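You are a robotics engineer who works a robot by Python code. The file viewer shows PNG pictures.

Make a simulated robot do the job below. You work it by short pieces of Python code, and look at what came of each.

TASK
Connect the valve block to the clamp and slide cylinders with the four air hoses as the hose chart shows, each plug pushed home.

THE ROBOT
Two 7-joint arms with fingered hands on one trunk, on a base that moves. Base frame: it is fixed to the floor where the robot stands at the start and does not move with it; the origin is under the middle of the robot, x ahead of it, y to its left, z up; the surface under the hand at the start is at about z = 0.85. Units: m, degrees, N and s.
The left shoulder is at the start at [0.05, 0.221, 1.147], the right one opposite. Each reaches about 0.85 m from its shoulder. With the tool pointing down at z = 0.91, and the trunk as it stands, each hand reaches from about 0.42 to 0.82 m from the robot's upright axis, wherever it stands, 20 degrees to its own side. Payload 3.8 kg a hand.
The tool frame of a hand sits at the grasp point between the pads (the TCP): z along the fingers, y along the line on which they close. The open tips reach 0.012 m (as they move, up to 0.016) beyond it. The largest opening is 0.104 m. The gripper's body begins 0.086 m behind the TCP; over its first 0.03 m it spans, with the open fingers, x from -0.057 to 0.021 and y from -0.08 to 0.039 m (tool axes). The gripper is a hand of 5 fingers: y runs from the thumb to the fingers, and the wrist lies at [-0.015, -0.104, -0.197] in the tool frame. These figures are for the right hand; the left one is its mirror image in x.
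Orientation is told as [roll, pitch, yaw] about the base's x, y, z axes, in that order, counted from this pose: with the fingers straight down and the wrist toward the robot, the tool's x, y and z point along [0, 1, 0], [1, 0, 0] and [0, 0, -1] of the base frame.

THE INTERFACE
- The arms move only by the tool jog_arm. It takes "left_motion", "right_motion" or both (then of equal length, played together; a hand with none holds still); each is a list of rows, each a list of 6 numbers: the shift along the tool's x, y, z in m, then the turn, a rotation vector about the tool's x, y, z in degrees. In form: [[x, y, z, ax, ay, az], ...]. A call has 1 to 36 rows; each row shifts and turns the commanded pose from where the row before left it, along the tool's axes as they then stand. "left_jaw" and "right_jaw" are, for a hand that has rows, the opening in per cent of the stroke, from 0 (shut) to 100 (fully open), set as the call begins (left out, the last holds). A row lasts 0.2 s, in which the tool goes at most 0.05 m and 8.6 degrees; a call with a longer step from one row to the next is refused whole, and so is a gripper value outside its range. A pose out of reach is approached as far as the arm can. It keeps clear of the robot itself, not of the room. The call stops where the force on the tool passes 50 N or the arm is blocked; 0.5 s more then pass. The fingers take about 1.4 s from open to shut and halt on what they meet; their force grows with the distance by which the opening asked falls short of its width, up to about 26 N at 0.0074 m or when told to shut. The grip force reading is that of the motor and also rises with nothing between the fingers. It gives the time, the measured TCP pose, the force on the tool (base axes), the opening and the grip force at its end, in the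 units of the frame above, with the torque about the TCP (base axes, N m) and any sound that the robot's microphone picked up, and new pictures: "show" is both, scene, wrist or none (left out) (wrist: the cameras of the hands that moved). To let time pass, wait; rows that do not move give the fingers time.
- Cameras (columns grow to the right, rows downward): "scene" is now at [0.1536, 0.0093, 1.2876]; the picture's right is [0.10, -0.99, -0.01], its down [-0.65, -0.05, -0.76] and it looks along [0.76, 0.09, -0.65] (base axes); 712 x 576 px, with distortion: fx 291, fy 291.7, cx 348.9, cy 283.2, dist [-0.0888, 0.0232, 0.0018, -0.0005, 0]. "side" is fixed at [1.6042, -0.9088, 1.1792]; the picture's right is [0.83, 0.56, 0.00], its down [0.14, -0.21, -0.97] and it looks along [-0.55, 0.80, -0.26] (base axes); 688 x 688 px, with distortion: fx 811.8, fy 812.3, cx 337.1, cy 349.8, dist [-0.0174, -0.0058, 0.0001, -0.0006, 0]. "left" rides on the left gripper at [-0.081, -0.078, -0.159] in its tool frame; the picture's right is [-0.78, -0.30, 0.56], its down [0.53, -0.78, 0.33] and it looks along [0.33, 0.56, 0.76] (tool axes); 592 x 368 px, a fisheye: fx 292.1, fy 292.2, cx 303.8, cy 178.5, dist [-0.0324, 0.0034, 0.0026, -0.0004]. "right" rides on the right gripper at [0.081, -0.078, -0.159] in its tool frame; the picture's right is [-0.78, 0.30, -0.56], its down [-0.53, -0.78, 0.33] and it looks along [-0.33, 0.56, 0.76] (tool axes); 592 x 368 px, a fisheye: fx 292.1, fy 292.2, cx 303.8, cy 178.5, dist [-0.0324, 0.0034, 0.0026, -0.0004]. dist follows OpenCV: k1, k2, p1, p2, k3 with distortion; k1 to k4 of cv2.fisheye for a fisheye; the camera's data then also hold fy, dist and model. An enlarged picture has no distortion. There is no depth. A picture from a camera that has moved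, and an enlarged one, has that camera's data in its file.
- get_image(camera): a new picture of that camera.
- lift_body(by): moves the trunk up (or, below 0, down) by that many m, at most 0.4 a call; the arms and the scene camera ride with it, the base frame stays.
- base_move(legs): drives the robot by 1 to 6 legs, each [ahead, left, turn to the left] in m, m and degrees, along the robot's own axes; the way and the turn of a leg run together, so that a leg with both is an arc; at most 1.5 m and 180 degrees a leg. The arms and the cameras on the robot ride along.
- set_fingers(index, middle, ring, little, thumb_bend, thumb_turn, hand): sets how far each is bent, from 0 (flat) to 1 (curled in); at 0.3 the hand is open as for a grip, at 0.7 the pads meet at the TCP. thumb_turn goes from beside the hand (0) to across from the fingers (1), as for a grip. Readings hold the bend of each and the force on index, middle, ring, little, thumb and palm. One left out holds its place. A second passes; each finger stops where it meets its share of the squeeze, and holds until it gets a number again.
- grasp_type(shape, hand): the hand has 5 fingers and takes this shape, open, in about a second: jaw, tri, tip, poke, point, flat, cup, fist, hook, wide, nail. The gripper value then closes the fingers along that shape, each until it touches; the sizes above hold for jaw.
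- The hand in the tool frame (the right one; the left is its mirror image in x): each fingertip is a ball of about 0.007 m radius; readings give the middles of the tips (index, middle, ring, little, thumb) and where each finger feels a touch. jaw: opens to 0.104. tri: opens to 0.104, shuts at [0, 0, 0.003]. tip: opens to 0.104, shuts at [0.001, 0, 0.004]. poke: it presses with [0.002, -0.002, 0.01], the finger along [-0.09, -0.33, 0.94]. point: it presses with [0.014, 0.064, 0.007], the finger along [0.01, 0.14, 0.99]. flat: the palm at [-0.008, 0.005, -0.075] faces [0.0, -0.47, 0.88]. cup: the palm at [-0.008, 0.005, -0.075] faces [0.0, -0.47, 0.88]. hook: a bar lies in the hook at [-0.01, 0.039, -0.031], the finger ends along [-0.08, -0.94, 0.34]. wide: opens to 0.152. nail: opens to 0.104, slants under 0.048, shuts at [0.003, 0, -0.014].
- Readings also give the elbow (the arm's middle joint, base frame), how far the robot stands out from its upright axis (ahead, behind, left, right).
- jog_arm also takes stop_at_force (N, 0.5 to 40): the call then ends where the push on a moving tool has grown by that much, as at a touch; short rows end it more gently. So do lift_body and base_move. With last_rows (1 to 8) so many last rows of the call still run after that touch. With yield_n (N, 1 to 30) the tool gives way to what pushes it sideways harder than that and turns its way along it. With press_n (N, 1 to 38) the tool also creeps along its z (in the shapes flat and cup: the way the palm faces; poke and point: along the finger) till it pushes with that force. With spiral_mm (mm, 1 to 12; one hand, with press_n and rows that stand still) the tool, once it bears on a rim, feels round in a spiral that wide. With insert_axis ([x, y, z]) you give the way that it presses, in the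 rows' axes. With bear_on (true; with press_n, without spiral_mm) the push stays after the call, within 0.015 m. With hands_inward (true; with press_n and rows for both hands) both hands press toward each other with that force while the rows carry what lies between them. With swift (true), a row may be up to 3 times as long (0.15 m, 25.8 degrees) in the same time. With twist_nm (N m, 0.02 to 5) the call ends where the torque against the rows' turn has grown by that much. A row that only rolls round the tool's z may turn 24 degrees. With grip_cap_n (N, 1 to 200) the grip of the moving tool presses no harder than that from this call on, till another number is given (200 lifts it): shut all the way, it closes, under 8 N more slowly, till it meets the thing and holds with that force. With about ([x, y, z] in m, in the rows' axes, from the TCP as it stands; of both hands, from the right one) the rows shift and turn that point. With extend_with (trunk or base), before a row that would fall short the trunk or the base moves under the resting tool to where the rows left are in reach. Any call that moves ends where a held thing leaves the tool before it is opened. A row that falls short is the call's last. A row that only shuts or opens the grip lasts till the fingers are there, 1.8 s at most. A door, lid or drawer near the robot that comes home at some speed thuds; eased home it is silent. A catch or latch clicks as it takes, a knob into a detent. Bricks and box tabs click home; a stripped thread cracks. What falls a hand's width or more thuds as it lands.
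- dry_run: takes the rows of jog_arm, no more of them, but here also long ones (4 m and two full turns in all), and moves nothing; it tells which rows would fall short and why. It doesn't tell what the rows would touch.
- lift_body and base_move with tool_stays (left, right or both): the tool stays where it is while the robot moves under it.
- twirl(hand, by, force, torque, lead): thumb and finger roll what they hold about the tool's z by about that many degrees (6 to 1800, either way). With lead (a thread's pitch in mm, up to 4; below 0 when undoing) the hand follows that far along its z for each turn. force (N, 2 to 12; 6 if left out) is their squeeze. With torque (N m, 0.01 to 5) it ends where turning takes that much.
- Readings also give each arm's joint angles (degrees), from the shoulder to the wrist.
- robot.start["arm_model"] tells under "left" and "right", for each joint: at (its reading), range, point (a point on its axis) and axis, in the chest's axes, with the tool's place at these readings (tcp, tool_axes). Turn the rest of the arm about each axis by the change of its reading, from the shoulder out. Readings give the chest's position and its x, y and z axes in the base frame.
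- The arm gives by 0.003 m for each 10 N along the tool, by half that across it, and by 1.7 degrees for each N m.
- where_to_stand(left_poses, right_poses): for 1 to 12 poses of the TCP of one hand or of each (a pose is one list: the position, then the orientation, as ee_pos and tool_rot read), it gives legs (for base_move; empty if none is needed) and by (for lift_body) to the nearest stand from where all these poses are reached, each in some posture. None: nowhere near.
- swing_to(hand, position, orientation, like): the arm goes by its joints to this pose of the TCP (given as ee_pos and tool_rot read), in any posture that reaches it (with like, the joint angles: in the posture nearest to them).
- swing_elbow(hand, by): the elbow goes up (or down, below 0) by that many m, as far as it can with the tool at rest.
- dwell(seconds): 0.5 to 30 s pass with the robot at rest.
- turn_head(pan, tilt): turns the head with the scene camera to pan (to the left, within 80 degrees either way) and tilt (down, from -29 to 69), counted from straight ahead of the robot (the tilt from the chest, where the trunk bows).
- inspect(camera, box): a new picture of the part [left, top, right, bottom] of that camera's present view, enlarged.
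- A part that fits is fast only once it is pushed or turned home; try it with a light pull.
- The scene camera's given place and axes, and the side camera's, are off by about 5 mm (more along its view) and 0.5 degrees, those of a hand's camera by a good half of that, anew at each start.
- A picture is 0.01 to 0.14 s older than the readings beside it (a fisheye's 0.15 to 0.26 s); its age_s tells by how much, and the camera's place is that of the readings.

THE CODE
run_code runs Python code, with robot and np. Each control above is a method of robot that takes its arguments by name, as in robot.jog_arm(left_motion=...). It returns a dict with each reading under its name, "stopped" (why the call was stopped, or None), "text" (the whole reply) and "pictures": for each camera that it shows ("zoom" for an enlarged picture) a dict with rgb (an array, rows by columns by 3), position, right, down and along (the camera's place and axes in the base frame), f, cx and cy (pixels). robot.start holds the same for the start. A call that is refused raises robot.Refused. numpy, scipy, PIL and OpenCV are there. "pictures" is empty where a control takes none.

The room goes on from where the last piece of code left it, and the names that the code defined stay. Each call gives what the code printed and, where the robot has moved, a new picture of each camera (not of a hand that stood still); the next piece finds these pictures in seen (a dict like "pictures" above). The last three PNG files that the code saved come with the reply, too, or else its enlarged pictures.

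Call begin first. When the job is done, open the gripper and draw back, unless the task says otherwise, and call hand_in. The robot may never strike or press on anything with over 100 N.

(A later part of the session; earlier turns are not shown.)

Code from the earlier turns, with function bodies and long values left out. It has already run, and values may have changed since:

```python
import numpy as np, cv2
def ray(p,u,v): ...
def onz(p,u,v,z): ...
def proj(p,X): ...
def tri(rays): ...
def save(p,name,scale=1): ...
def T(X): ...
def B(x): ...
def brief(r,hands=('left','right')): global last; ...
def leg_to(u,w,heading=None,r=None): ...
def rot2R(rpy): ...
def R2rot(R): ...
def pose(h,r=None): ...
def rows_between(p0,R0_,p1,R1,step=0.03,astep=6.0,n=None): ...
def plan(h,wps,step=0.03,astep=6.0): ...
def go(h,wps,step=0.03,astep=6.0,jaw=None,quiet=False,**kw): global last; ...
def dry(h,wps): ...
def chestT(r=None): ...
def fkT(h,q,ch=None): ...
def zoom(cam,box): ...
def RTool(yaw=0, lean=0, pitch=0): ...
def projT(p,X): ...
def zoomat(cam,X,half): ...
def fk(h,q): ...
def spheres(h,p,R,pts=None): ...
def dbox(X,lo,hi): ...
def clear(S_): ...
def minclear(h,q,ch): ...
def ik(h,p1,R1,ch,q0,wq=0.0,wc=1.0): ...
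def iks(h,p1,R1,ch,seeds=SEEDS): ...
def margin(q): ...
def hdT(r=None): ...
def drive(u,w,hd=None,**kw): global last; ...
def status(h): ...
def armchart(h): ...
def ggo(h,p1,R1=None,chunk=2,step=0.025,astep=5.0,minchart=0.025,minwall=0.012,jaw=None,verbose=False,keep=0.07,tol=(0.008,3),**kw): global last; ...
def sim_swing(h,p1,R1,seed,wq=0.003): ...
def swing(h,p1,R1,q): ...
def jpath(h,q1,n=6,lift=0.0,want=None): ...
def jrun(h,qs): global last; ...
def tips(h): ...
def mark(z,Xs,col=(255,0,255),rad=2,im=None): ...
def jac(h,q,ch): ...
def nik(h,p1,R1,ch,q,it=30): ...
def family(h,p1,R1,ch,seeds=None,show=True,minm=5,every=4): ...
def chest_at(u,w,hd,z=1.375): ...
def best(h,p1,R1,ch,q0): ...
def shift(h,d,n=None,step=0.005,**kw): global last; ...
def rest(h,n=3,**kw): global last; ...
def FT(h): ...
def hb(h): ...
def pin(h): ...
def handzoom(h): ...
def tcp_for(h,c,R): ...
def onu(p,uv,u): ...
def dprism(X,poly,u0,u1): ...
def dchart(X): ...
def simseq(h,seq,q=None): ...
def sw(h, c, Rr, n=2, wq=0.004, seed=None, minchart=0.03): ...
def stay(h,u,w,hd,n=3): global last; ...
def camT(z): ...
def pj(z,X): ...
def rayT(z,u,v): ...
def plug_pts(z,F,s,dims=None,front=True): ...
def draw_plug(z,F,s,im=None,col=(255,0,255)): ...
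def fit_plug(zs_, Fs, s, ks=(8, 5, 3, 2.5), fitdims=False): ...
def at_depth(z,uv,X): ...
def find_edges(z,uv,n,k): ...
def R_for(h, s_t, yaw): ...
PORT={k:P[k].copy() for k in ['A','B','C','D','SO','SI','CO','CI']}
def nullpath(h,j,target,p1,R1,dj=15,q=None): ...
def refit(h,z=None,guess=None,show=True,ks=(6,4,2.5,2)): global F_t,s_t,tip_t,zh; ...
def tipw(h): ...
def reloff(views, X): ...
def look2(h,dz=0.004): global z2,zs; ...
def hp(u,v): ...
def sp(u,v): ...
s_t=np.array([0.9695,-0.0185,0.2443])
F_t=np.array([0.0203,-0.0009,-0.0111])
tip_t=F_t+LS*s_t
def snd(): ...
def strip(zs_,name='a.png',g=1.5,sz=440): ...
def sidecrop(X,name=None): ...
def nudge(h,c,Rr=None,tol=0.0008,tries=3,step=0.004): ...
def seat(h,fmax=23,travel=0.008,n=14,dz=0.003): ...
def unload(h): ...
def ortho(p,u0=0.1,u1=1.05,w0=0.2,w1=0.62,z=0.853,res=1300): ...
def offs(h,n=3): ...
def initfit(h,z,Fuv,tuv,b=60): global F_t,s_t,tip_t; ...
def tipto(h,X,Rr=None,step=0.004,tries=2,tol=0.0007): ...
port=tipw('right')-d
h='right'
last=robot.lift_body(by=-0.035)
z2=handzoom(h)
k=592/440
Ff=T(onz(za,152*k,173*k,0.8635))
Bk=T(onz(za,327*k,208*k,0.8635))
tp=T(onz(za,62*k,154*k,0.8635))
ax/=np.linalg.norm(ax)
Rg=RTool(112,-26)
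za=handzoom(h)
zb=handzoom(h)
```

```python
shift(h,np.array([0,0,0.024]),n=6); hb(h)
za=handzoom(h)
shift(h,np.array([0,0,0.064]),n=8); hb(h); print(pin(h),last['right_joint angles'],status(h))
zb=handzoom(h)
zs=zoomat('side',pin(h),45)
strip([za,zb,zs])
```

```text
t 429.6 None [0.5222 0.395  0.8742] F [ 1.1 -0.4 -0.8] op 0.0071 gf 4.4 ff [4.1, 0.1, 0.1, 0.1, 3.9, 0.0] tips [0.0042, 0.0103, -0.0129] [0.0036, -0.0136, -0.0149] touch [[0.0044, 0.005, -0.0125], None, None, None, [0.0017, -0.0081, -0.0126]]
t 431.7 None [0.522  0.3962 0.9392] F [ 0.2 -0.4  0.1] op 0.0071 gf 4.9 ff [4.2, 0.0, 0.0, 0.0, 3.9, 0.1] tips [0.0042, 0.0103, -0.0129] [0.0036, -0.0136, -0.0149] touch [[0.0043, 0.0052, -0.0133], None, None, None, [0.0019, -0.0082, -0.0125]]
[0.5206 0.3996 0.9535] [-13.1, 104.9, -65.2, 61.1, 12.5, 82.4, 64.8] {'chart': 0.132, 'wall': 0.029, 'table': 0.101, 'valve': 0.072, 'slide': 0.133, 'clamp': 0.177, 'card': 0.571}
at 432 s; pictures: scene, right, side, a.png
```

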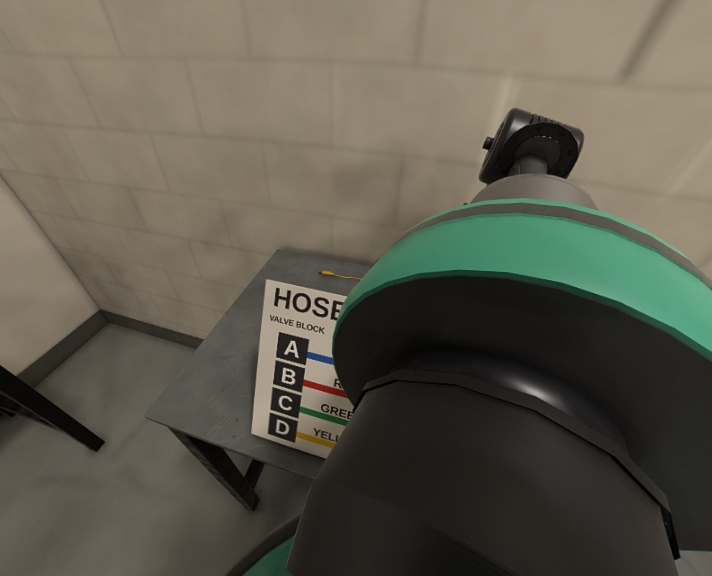

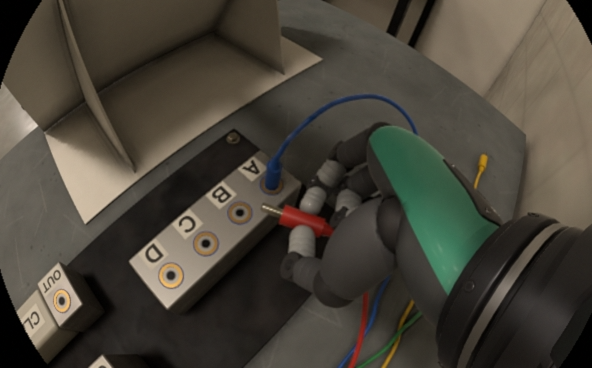

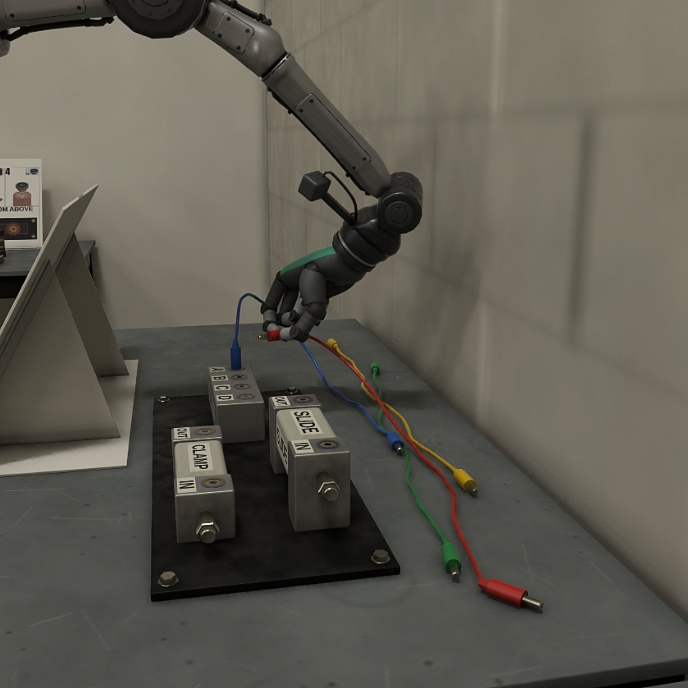

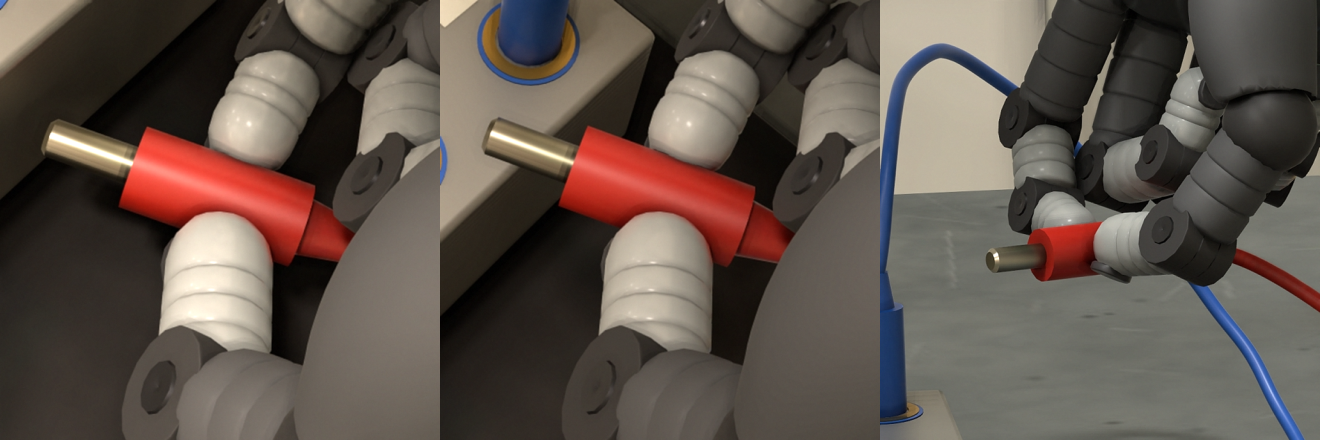

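```python
k=592/440
initfit(h,zb,((572-440)*k,166*k),((490-440)*k,135*k),b=64)
print(s_t,F_t,tip_t,np.degrees(np.arctan2(s_t[0],s_t[2])))
seq=[((0.535,0.385,0.98),RTool(116,-5)),((0.545,0.37,0.985),RTool(121,18)),((0.545,0.36,0.985),RTool(125,40)),((0.54,0.35,0.975),RTool(127,60)),((0.533,0.346,0.93),RTool(127,62))]
q=np.array(last['right_joint angles']); ch=chestT()
for c,R in seq:
    res=ik(h,tcp_for(h,np.array(c),R),R,ch,q,0.004); q=res[0]
    print(c,np.round(q),np.round(res[1:],4),minclear(h,q,ch))
```

```text
s_t [ 0.9223 -0.0235  0.3858] b 67.3 lat -1.3 F_t [ 0.0191  0.0036 -0.0055] s [ 0.3922 -0.918   0.0593] tilt 93.4 res 1.05
[ 0.9223 -0.0235  0.3858] [ 0.0191  0.0036 -0.0055] [ 0.0315  0.0033 -0.0004] 67.29848659584181
(0.535, 0.385, 0.98) [  0. 122. -84.  86.  24.  65.  38.] [0.0006 0.0207] {'chart': 0.154, 'wall': 0.096, 'table': 0.138, 'valve': 0.093, 'slide': 0.131, 'clamp': 0.17, 'card': 0.537}
(0.545, 0.37, 0.985) [  5. 129. -95. 102.  44.  57.   0.] [0.0022 0.0435] {'chart': 0.101, 'wall': 0.167, 'table': 0.143, 'valve': 0.093, 'slide': 0.123, 'clamp': 0.156, 'card': 0.496}
(0.545, 0.36, 0.985) [  -1.  127. -101.  109.   67.   69.  -39.] [0.0013 0.0293] {'chart': 0.097, 'wall': 0.222, 'table': 0.137, 'valve': 0.086, 'slide': 0.117, 'clamp': 0.13, 'card': 0.463}
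(0.54, 0.35, 0.975) [   7.  118. -110.  109.   76.   81.  -64.] [0.0014 0.01  ] {'chart': 0.068, 'wall': 0.235, 'table': 0.109, 'valve': 0.067, 'slide': 0.095, 'clamp': 0.061, 'card': 0.439}
(0.533, 0.346, 0.93) [  -6.  107. -101.  104.   84.   86.  -70.] [0.0129 0.0709] {'chart': 0.056, 'wall': 0.239, 'table': 0.058, 'valve': 0.021, 'slide': 0.071, 'clamp': 0.011, 'card': 0.444}
at 432 s; pictures: none, as the robot has not moved
```

```python
for c,R in seq[:4]:
    sw(h,np.array(c),R,2); hb(h)
print(status(h),pin(h))
zb=handzoom(h); refit(h,zb)
zs=zoomat('side',pin(h),60)
strip([zb,zs])
```

```text
t 433.3 None [-8.3, 114.7, -75.2, 75.0, 20.8, 73.0, 50.7] dq 1 0.155 0.061
  t 434.3 None [0.0, 121.9, -83.4, 86.3, 24.5, 65.2, 38.2] dq 1 0.154 0.096
t 434.3 stopped None
  right T [0.5343 0.3863 0.9651] rot [5.0, 0.0, 162.7] F [-0.8, -0.7, 0.4] op 0.0071 gf 4.0 q [0.0, 121.9, -83.4, 86.3, 24.5, 65.2, 38.2] elbT [0.5824 0.2497 1.4089]
  base T [ 0.4827 -0.2269] 120.8 chest [ 0.5016 -0.2306  1.2819] trunk [-0.352, 0.104]
t 434.3 None [0.5343 0.3863 0.9651] F [-0.1 -1.1  0.4] op 0.0071 gf 4.0 ff [4.0, 0.0, 0.0, 0.0, 3.6, 0.1] tips [0.0042, 0.0103, -0.0129] [0.0036, -0.0136, -0.0149] touch [[0.0041, 0.0051, -0.0135], None, None, None, [0.0023, -0.008, -0.0129]]
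  t 435.8 None [7.9, 126.5, -90.8, 95.1, 29.4, 58.4, 23.0] dq 1 0.124 0.131
  t 436.9 None [7.7, 129.4, -95.4, 102.2, 41.7, 56.4, 1.4] dq 2 0.101 0.167
t 436.9 stopped None
  right T [0.5408 0.3774 0.9721] rot [-18.3, -0.1, 167.7] F [1.0, 0.1, 0.1] op 0.0071 gf 4.6 q [7.7, 129.4, -95.4, 102.2, 41.7, 56.4, 1.4] elbT [0.6044 0.2221 1.4449]
  base T [ 0.4827 -0.2269] 120.8 chest [ 0.5018 -0.2305  1.2823] trunk [-0.352, 0.104]
t 436.9 None [0.5408 0.3774 0.9721] F [0.7 0.8 0.1] op 0.0071 gf 4.6 ff [3.9, 0.1, 0.0, 0.1, 3.6, 0.0] tips [0.0042, 0.0103, -0.0129] [0.0036, -0.0136, -0.0149] touch [[0.004, 0.0051, -0.0129], None, None, None, [0.0022, -0.0079, -0.0126]]
  t 437.9 None [2.1, 129.2, -97.7, 106.4, 57.0, 61.6, -20.5] dq 3 0.094 0.195
  t 439.0 None [-4.9, 126.5, -98.6, 109.2, 69.4, 70.6, -39.2] dq 2 0.097 0.222
t 439.0 stopped None
  right T [0.537  0.3688 0.9749] rot [-39.8, -0.1, 171.8] F [-0.6, 0.1, -0.1] op 0.0071 gf 4.9 q [-4.9, 126.5, -98.6, 109.2, 69.4, 70.6, -39.2] elbT [0.5784 0.2359 1.4312]
  base T [ 0.4827 -0.2269] 120.8 chest [ 0.5007 -0.2315  1.2822] trunk [-0.352, 0.104]
t 439.0 None [0.537  0.3688 0.9749] F [-0.5 -0.3 -0.1] op 0.0071 gf 4.9 ff [3.7, 0.1, 0.0, 0.0, 3.6, 0.0] tips [0.0042, 0.0103, -0.0129] [0.0036, -0.0136, -0.0149] touch [[0.0035, 0.0054, -0.0133], None, None, None, [0.0025, -0.0085, -0.0135]]
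  t 440.4 None [0.3, 122.6, -103.9, 109.7, 73.4, 75.5, -52.3] dq 2 0.087 0.228
  t 441.3 None [2.9, 117.7, -108.0, 109.2, 77.6, 82.9, -64.7] dq 1 0.066 0.234
t 441.3 stopped None
  right T [0.5312 0.3619 0.97  ] rot [-60.1, 0.0, 173.5] F [0.1, 0.4, -0.5] op 0.0071 gf 4.4 q [2.9, 117.7, -108.0, 109.2, 77.6, 82.9, -64.7] elbT [0.6043 0.2507 1.3896]
  base T [ 0.4826 -0.2268] 120.8 chest [ 0.5003 -0.2329  1.2795] trunk [-0.352, 0.104]
t 441.3 None [0.5312 0.3619 0.97  ] F [-0.2  0.4 -0.5] op 0.0071 gf 4.4 ff [3.7, 0.0, 0.0, 0.0, 3.5, 0.1] tips [0.0042, 0.0103, -0.0129] [0.0036, -0.0136, -0.0149] touch [[0.0037, 0.0043, -0.0132], None, None, None, [0.0024, -0.0083, -0.0127]]
{'chart': 0.066, 'wall': 0.234, 'table': 0.108, 'valve': 0.067, 'slide': 0.095, 'clamp': 0.06, 'card': 0.44} [0.5396 0.3507 0.9746]
s_t [ 0.9383 -0.0441  0.3429] b 69.9 lat -2.5 F_t [ 0.0189  0.0037 -0.0057] s [ 0.1376 -0.1099 -0.9844] tilt 10.1 res 0.42
at 441 s; pictures: scene, right, side, a.png
```

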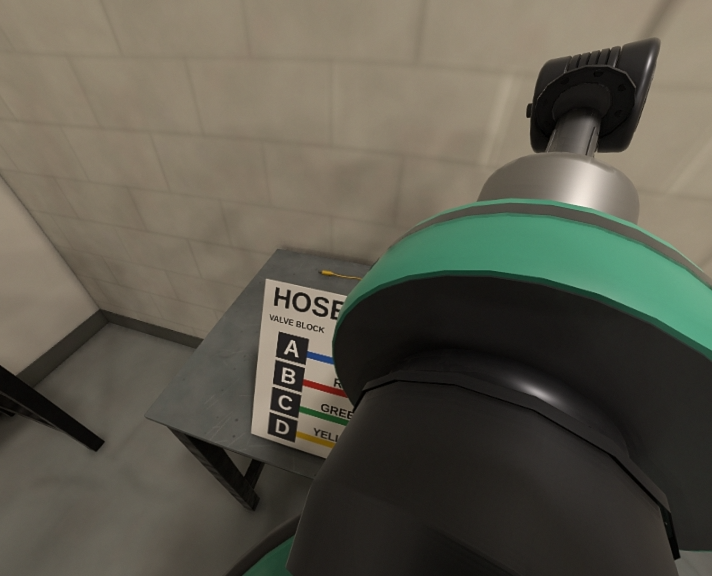

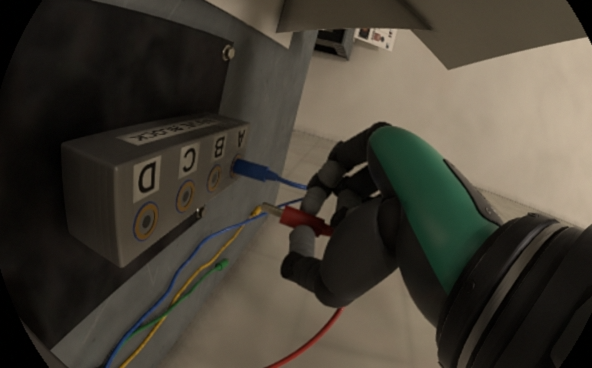

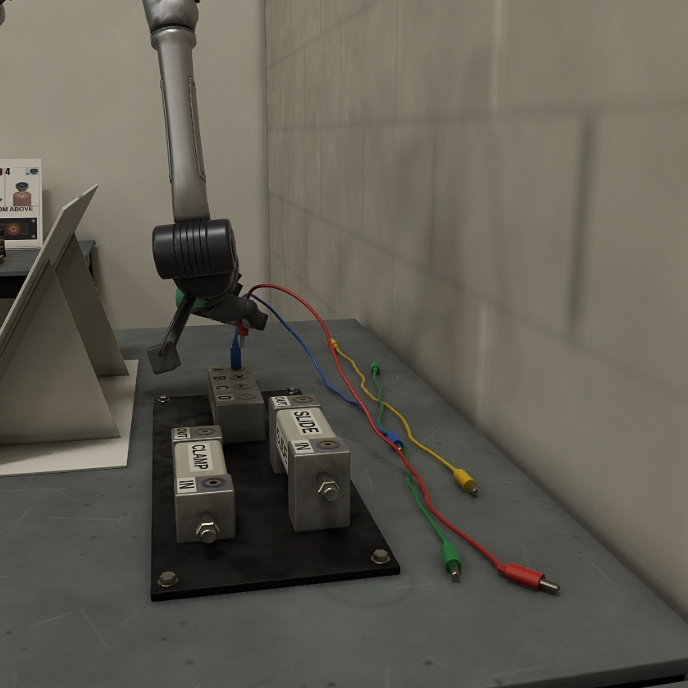

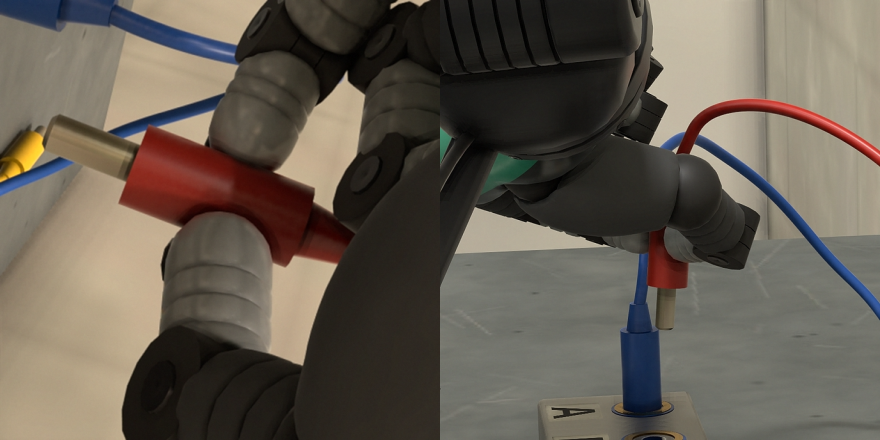

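```python
print(port)
q=np.array(last['right_joint angles']); ch=chestT()
for yaw in (120,124,127):
  for ln in (60,63,66):
    R=R_for(h,np.array([np.sin(np.radians(ln)),s_t[1],np.cos(np.radians(ln))]),yaw)
    p=port+np.array([0,0,-0.009])-R@tip_t
    res=ik(h,p,R,ch,q,0.002,0.0)
    print(yaw,ln,np.round(res[0]),np.round(res[1],4),minclear(h,res[0],ch),np.round(p+R@np.array([0.081,-0.078,-0.159]),3))
```

```text
[0.5328 0.3439 0.9045]
120 60 [   5.  109. -109.  107.   86.   83.  -67.] 0.0 {'chart': 0.045, 'wall': 0.241, 'table': 0.057, 'valve': 0.02, 'slide': 0.074, 'clamp': 0.019, 'card': 0.449} [0.685 0.245 0.928]
120 63 [   6.  107. -110.  106.   88.   86.  -70.] 0.0 {'chart': 0.041, 'wall': 0.243, 'table': 0.048, 'valve': 0.019, 'slide': 0.073, 'clamp': 0.014, 'card': 0.446} [0.686 0.244 0.92 ]
120 66 [   6.  105. -111.  105.   89.   89.  -73.] 0.0 {'chart': 0.037, 'wall': 0.245, 'table': 0.039, 'valve': 0.018, 'slide': 0.071, 'clamp': 0.011, 'card': 0.443} [0.686 0.242 0.911]
124 60 [   5.  108. -109.  104.   83.   84.  -66.] 0.0 {'chart': 0.054, 'wall': 0.238, 'table': 0.057, 'valve': 0.02, 'slide': 0.069, 'clamp': 0.013, 'card': 0.444} [0.692 0.256 0.928]
124 63 [   5.  107. -110.  103.   84.   87.  -69.] 0.0 {'chart': 0.05, 'wall': 0.24, 'table': 0.048, 'valve': 0.019, 'slide': 0.067, 'clamp': 0.006, 'card': 0.44} [0.692 0.255 0.92 ]
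124 66 [   5.  105. -111.  103.   85.   90.  -72.] 0.0 {'chart': 0.047, 'wall': 0.242, 'table': 0.039, 'valve': 0.018, 'slide': 0.065, 'clamp': 0.001, 'card': 0.437} [0.693 0.253 0.911]
127 60 [   4.  108. -109.  102.   80.   84.  -65.] 0.0 {'chart': 0.06, 'wall': 0.236, 'table': 0.057, 'valve': 0.02, 'slide': 0.064, 'clamp': 0.01, 'card': 0.441} [0.696 0.265 0.928]
127 63 [   5.  106. -110.  101.   81.   87.  -68.] 0.0 {'chart': 0.057, 'wall': 0.238, 'table': 0.048, 'valve': 0.019, 'slide': 0.062, 'clamp': 0.001, 'card': 0.437} [0.697 0.263 0.92 ]
127 66 [   7.  105. -112.  101.   82.   90.  -71.] 0.0004 {'chart': 0.054, 'wall': 0.24, 'table': 0.039, 'valve': 0.018, 'slide': 0.06, 'clamp': -0.006, 'card': 0.433} [0.697 0.262 0.911]
at 441 s; pictures: none, as the robot has not moved
```

```python
def Rins(h,yaw,ln): return R_for(h,np.array([np.sin(np.radians(ln)),s_t[1],np.cos(np.radians(ln))]),yaw)
Ri=Rins(h,121,64)
ggo(h,port+np.array([0,0,0.025])-Ri@tip_t,Ri,step=0.01,keep=0.03); hb(h)
tipto(h,port+np.array([0,0,0.009]),Ri); hb(h); print(tipw(h),status(h))
out=look2(h); print(type(out), len(out) if out is not None else None)
```

```text
t 442.1 stopped None
  right T [0.5287 0.3585 0.9574] rot [-63.8, -2.6, 167.6] F [-1.3, -0.3, -0.8] op 0.0071 gf 4.5 q [6.0, 113.1, -111.1, 110.3, 84.4, 86.5, -69.3] elbT [0.6155 0.2547 1.3687]
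  base T [ 0.4826 -0.2268] 120.8 chest [ 0.5002 -0.233   1.2795] trunk [-0.352, 0.104]
  err 0.0004 m 0.2 deg swings 0 worst {'chart': 0.043, 'wall': 0.243, 'table': 0.079, 'valve': 0.053, 'slide': 0.094, 'clamp': 0.038, 'card': 0.444}
t 442.1 None [0.5287 0.3585 0.9574] F [-0.7 -1.1 -0.8] op 0.0071 gf 4.5 ff [3.7, 0.1, 0.0, 0.0, 3.6, 0.1] tips [0.0042, 0.0103, -0.0129] [0.0036, -0.0136, -0.0149] touch [[0.0044, 0.0049, -0.0134], None, None, None, [0.0017, -0.0079, -0.0131]]
  tip err [ 0.3 -1.   2. ] [6.6, 109.9, -111.4, 108.1, 85.6, 86.7, -70.6] {'chart': 0.043, 'wall': 0.244, 'table': 0.064, 'valve': 0.038, 'slide': 0.084, 'clamp': 0.025, 'card': 0.443}
t 444.8 None [0.5291 0.3577 0.9433] F [ 1.  -0.5 -0.4] op 0.0071 gf 4.6 ff [3.7, 0.0, 0.1, 0.1, 3.6, 0.1] tips [0.0042, 0.0103, -0.0129] [0.0036, -0.0136, -0.0149] touch [[0.0046, 0.0058, -0.0125], None, None, None, [0.0019, -0.0079, -0.0131]]
[0.533  0.3429 0.9155] {'chart': 0.043, 'wall': 0.244, 'table': 0.064, 'valve': 0.038, 'slide': 0.084, 'clamp': 0.025, 'card': 0.443}
<class 'NoneType'> None
at 445 s; pictures: scene, right, side, b.png, c.png
```

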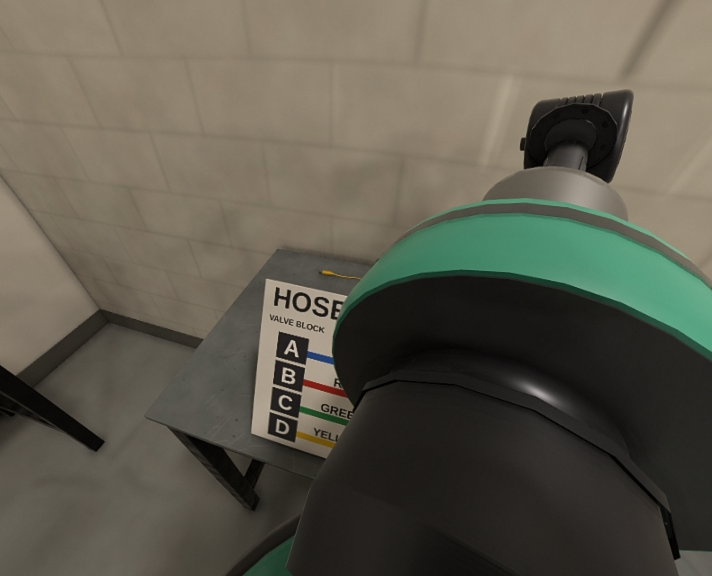

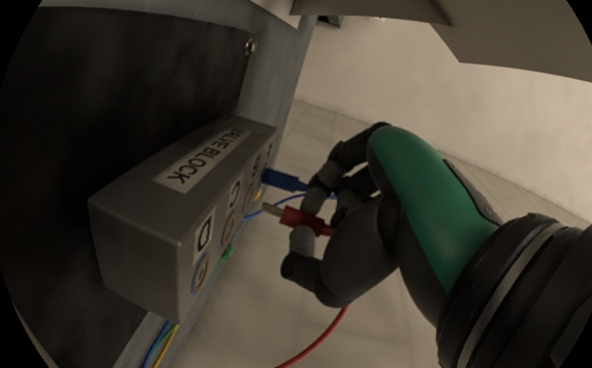

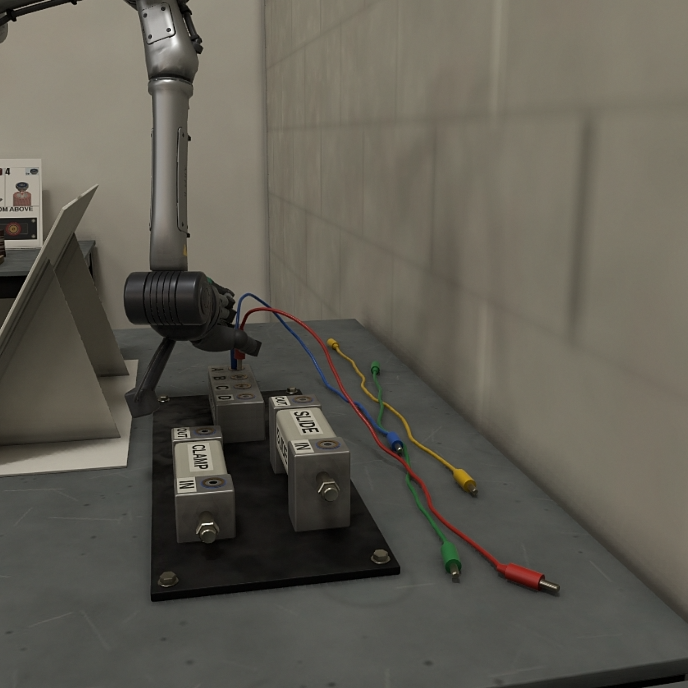

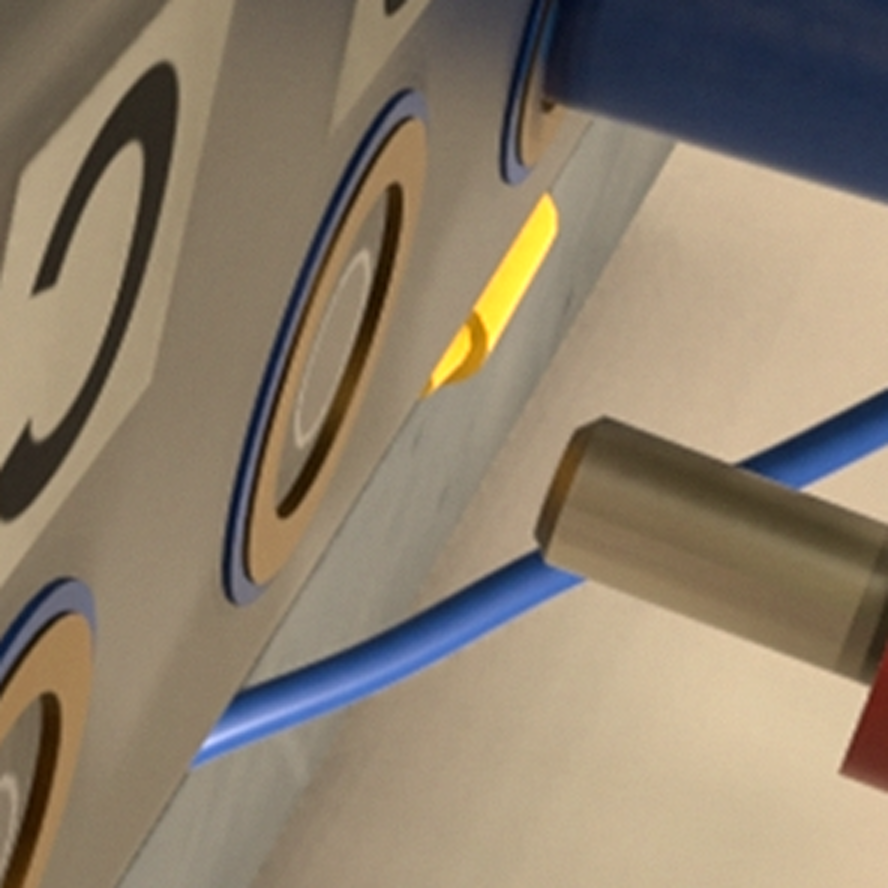

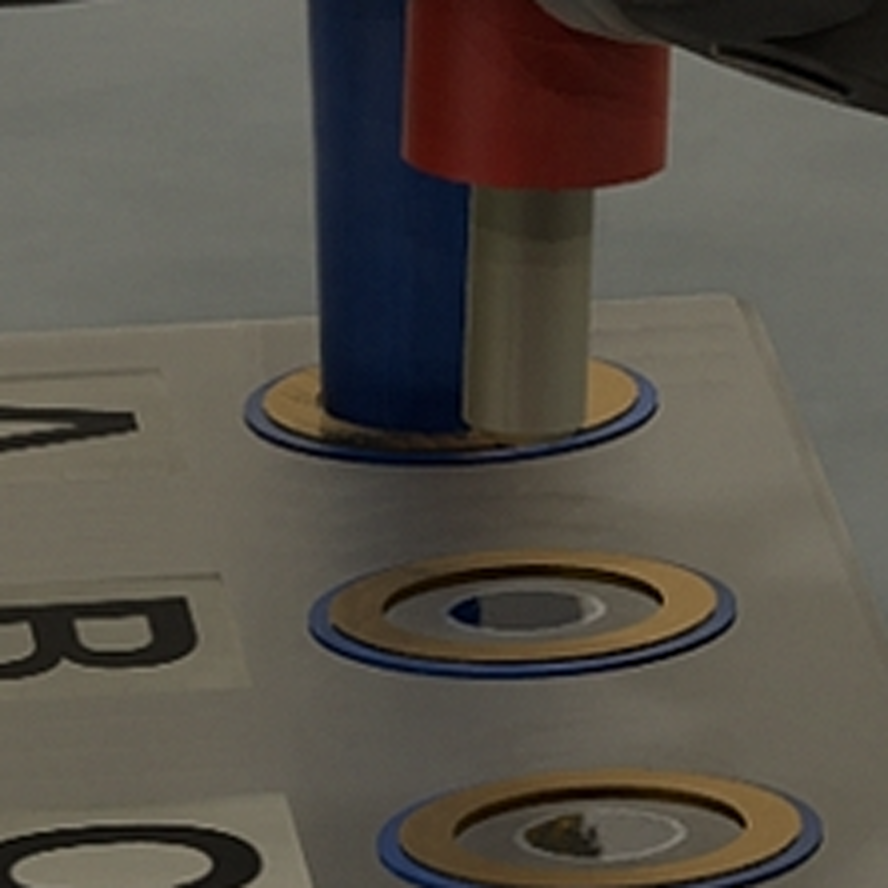

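```python
d=reloff([(z2,hp(562,484),hp(335,347)),(zs,sp(525,430),sp(526,611))],PORT['B']); print(d)
```

```text
(array([ 0.0044, -0.0001,  0.0104]), np.float64(0.00017350931873727523))
at 445 s; pictures: none, as the robot has not moved
```

```python
shift(h,np.array([-0.004,0.0,-0.007]),n=3); rest(h,2); hb(h); print(tipw(h))
look2(h)
```

```text
t 446.3 None [0.5244 0.3577 0.9351] F [-0.4 -1.1  0.1] op 0.0071 gf 3.9 ff [3.6, 0.0, 0.0, 0.1, 3.4, 0.0] tips [0.0042, 0.0103, -0.0129] [0.0036, -0.0136, -0.0149] touch [[0.0037, 0.0045, -0.0127], None, None, None, [0.002, -0.0079, -0.0138]]
[0.5283 0.3429 0.9074]
at 446 s; pictures: scene, right, side, b.png, c.png
```

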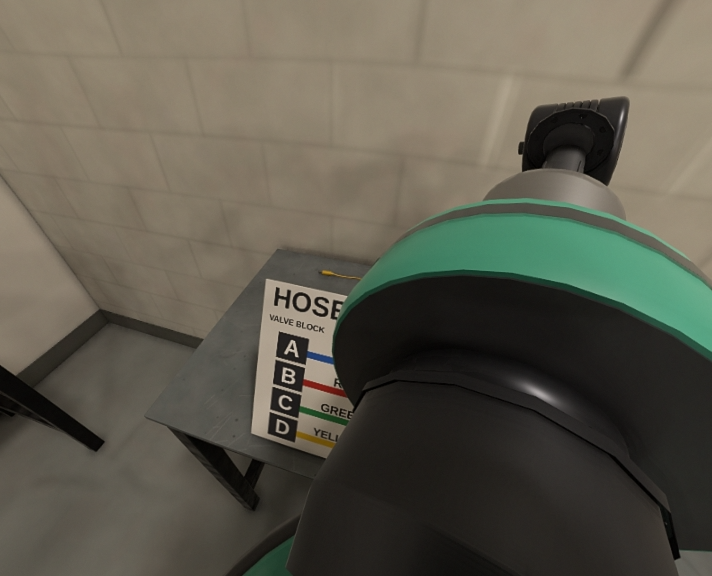

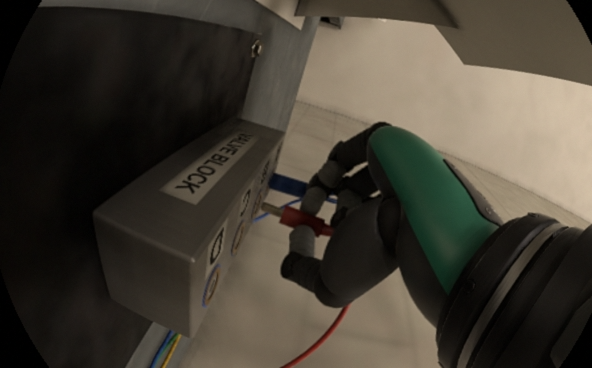

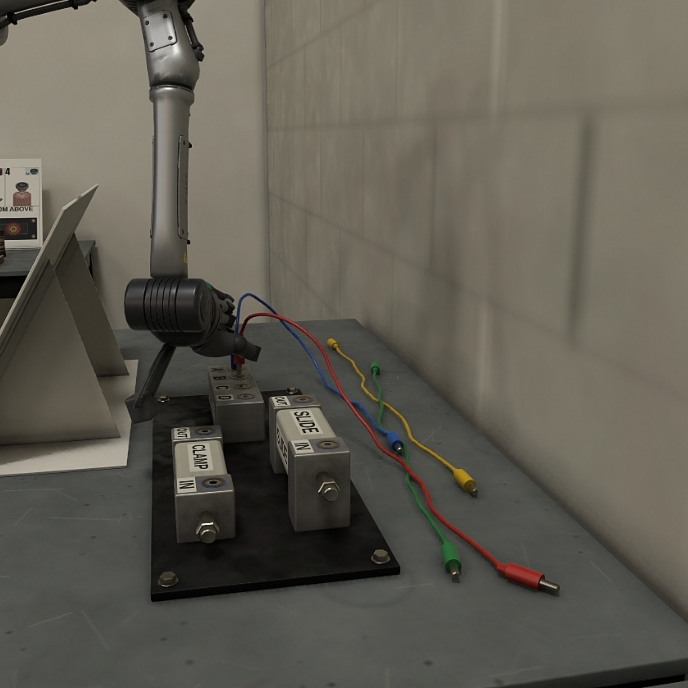

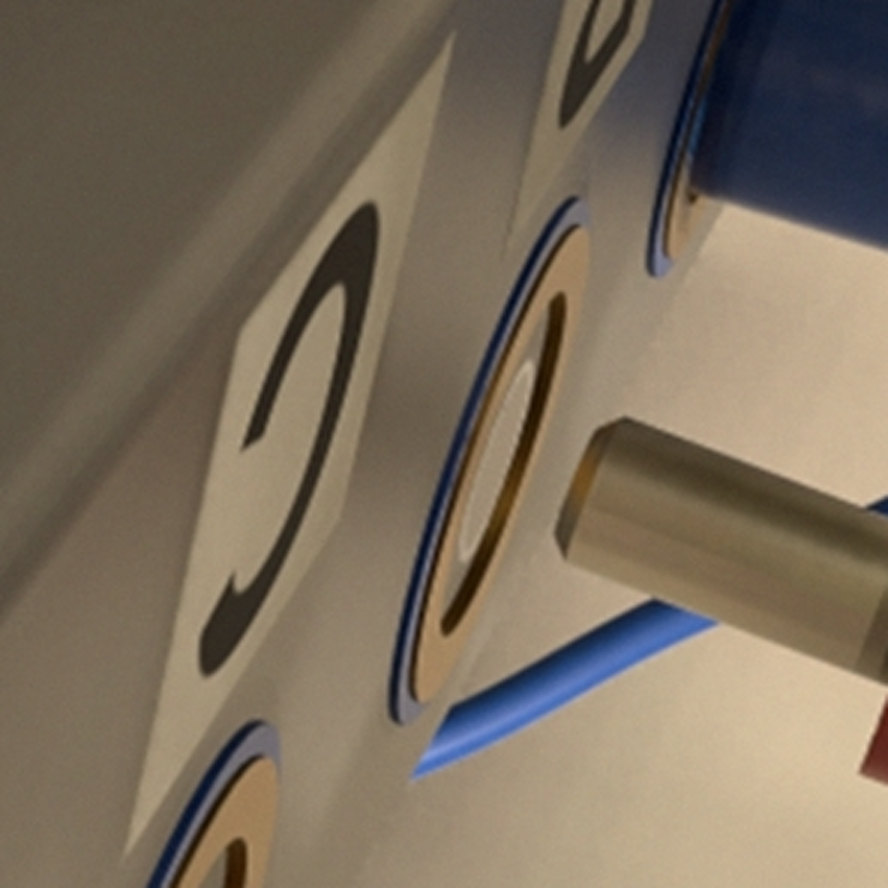

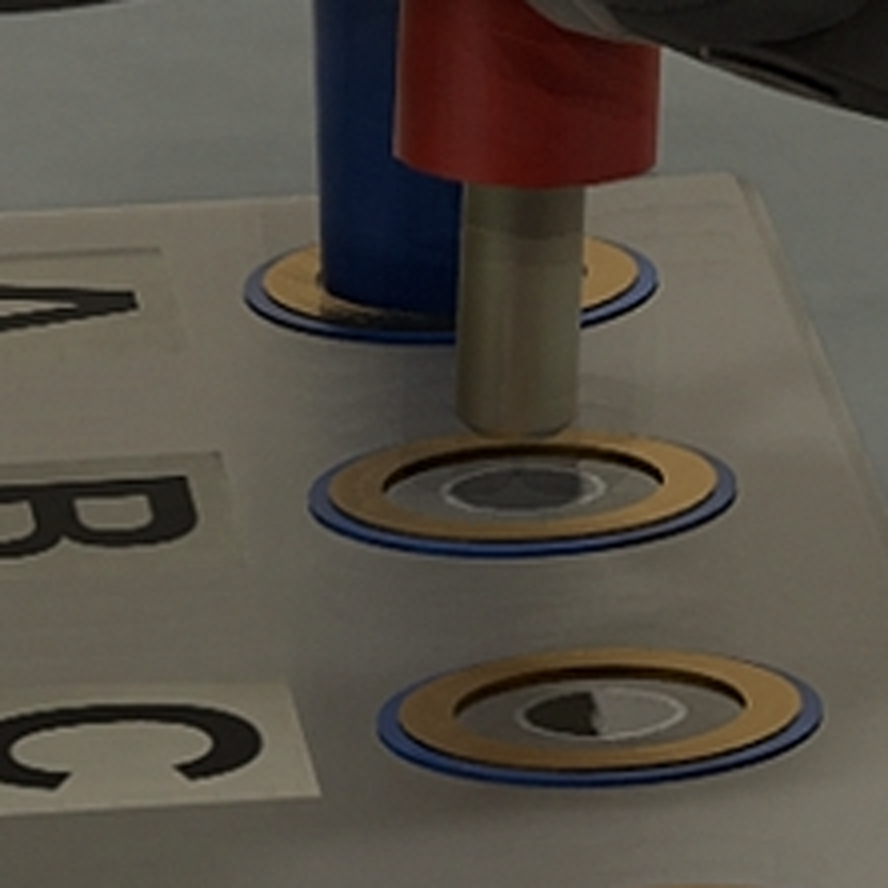

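```python
d,e=reloff([(z2,hp(583,484),hp(498,460)),(zs,sp(517,426),sp(526,490))],PORT['B']); print(d,e)
if np.linalg.norm(d[:2])>0.0007: shift(h,np.array([-d[0],-d[1],0])*0.8,n=1)
p0=tipw(h)
shift(h,np.array([0,0,-0.009]),n=6,stop_at_force=2.5); hb(h); print(tipw(h),tipw(h)-p0,FT(h))
look2(h)
```

```text
[ 0.0003 -0.0004  0.0034] 3.382399424839085e-05
t 448.3 stopped in row 6 (right hand): the force on the tool changed by as much as was asked; the commanded pose now lies on the row's line, as far along as the tool got [0.5244 0.3588 0.9277] F [1.1 0.3 1. ] op 0.007 gf 5.8 ff [5.1, 0.0, 0.0, 0.0, 5.1, 0.0] tips [0.0039, 0.0092, -0.0141] [0.0035, -0.0136, -0.0147] touch [[0.0039, 0.0053, -0.012], None, None, None, [0.0023, -0.0082, -0.0135]]
[0.5284 0.3441 0.9   ] [ 0.      0.0011 -0.0074] [1.0701 0.3238 1.    ]
at 448 s; pictures: scene, right, side, b.png, c.png
```

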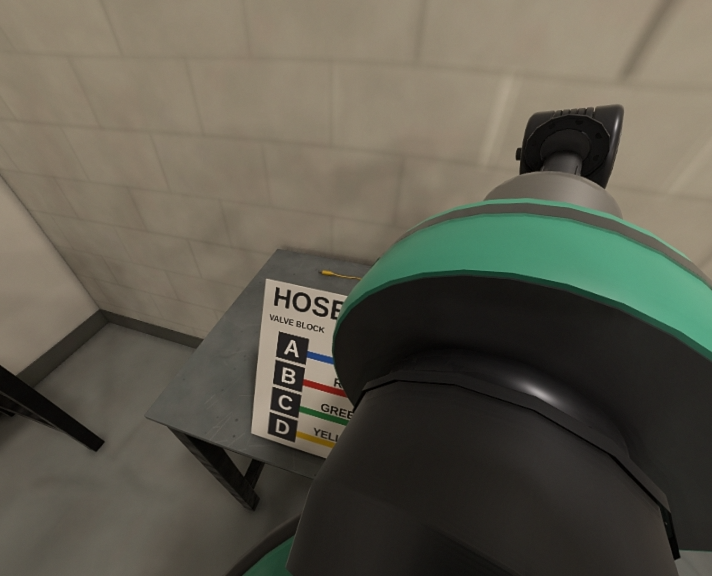

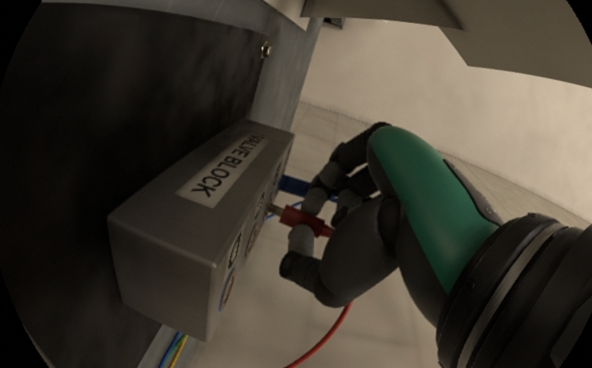

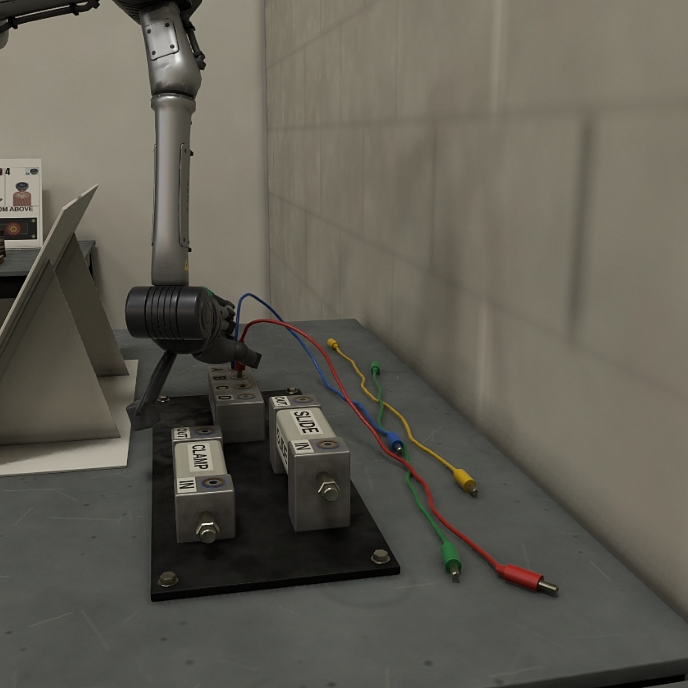

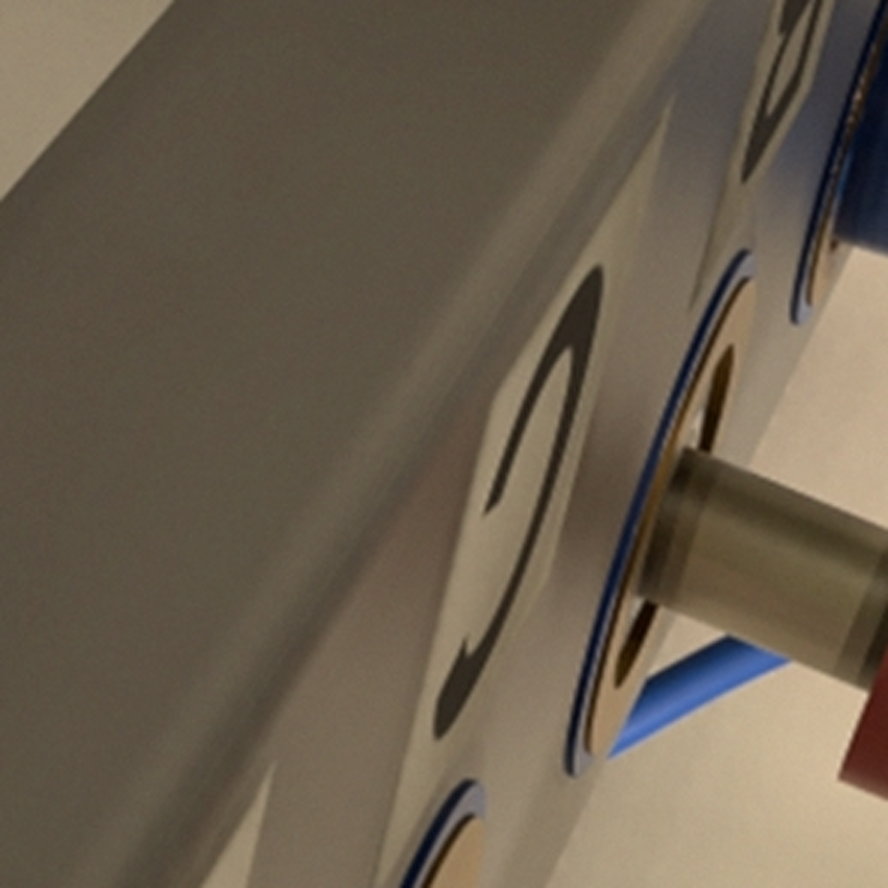

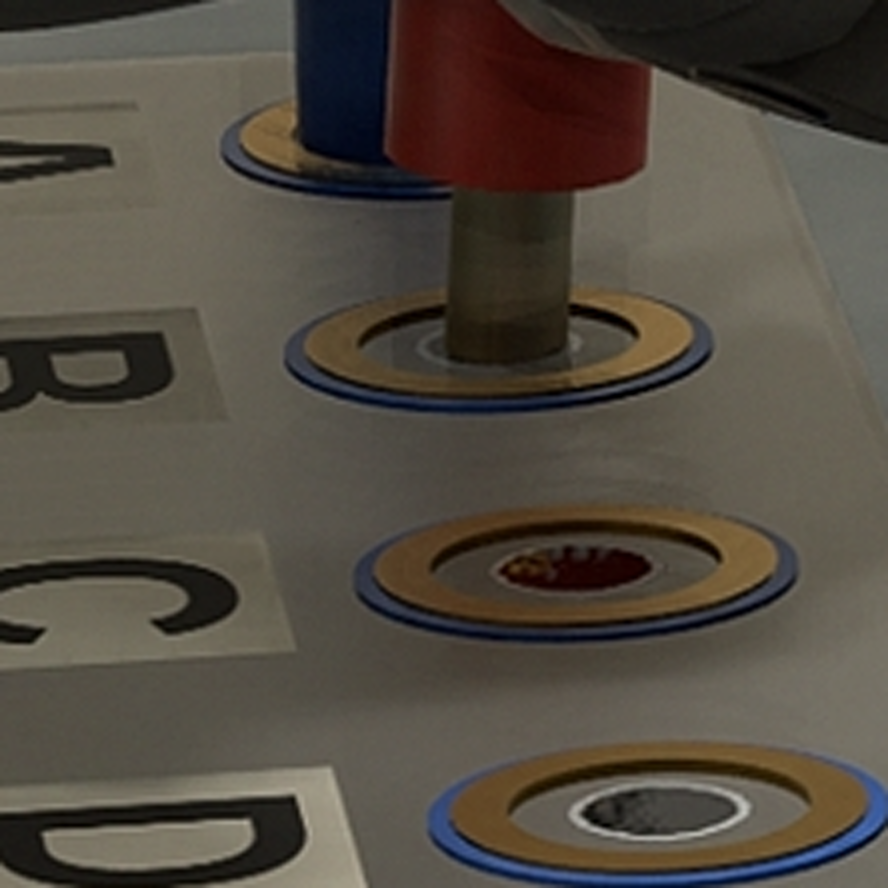

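```python
zb=handzoom(h); refit(h,zb,show=False)
s=pose(h)[1]@s_t; print(s)
shift(h,np.array([s[0],s[1],0])*0.025,n=2); print(FT(h))
p0=tipw(h)
shift(h,np.array([0,0,-0.008]),n=6,stop_at_force=3); hb(h); print(tipw(h)-p0,FT(h))
shift(h,np.array([0,0,-0.005]),n=5,stop_at_force=8,grip_cap_n=14); hb(h); print(tipw(h)-p0,FT(h))
zb=handzoom(h)
sidecrop(PORT['B'],'c.png')
strip([zb])
```

```text
s_t [ 0.9413 -0.0366  0.3356] b 70.4 lat -2.1 F_t [ 0.0192  0.0036 -0.0055] s [ 0.0513 -0.0947 -0.9942] tilt 6.2 res 0.58
[ 0.0513 -0.0947 -0.9942]
[-1.1349 -0.1098  0.9   ]
t 450.8 stopped in row 3 (right hand): the force on the tool changed by as much as was asked; the commanded pose now lies on the row's line, as far along as the tool got [0.5257 0.3573 0.9264] F [ 0.1 -0.1  0.7] op 0.0059 gf 8.1 ff [7.1, 0.0, 0.0, 0.0, 6.5, 0.1] tips [0.0032, 0.0092, -0.0127] [0.0031, -0.0129, -0.015] touch [[0.0022, 0.006, -0.0122], None, None, None, [0.0018, -0.0081, -0.0147]]
[-0.0014  0.0016 -0.002 ] [ 0.0687 -0.0727  0.7   ]
t 452.3 None [0.5261 0.356  0.9229] F [-0.6 -0.1  2.9] op 0.006 gf 14.1 ff [12.5, 0.0, 0.0, 0.2, 11.8, 0.1] tips [0.0032, 0.0092, -0.0127] [0.0031, -0.0129, -0.015] touch [[0.0037, 0.0054, -0.0112], None, None, None, [0.0021, -0.0082, -0.0125]]
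[-0.0011  0.0003 -0.0055] [-0.6381 -0.0529  2.9   ]
at 452 s; pictures: scene, right, side, a.png
```

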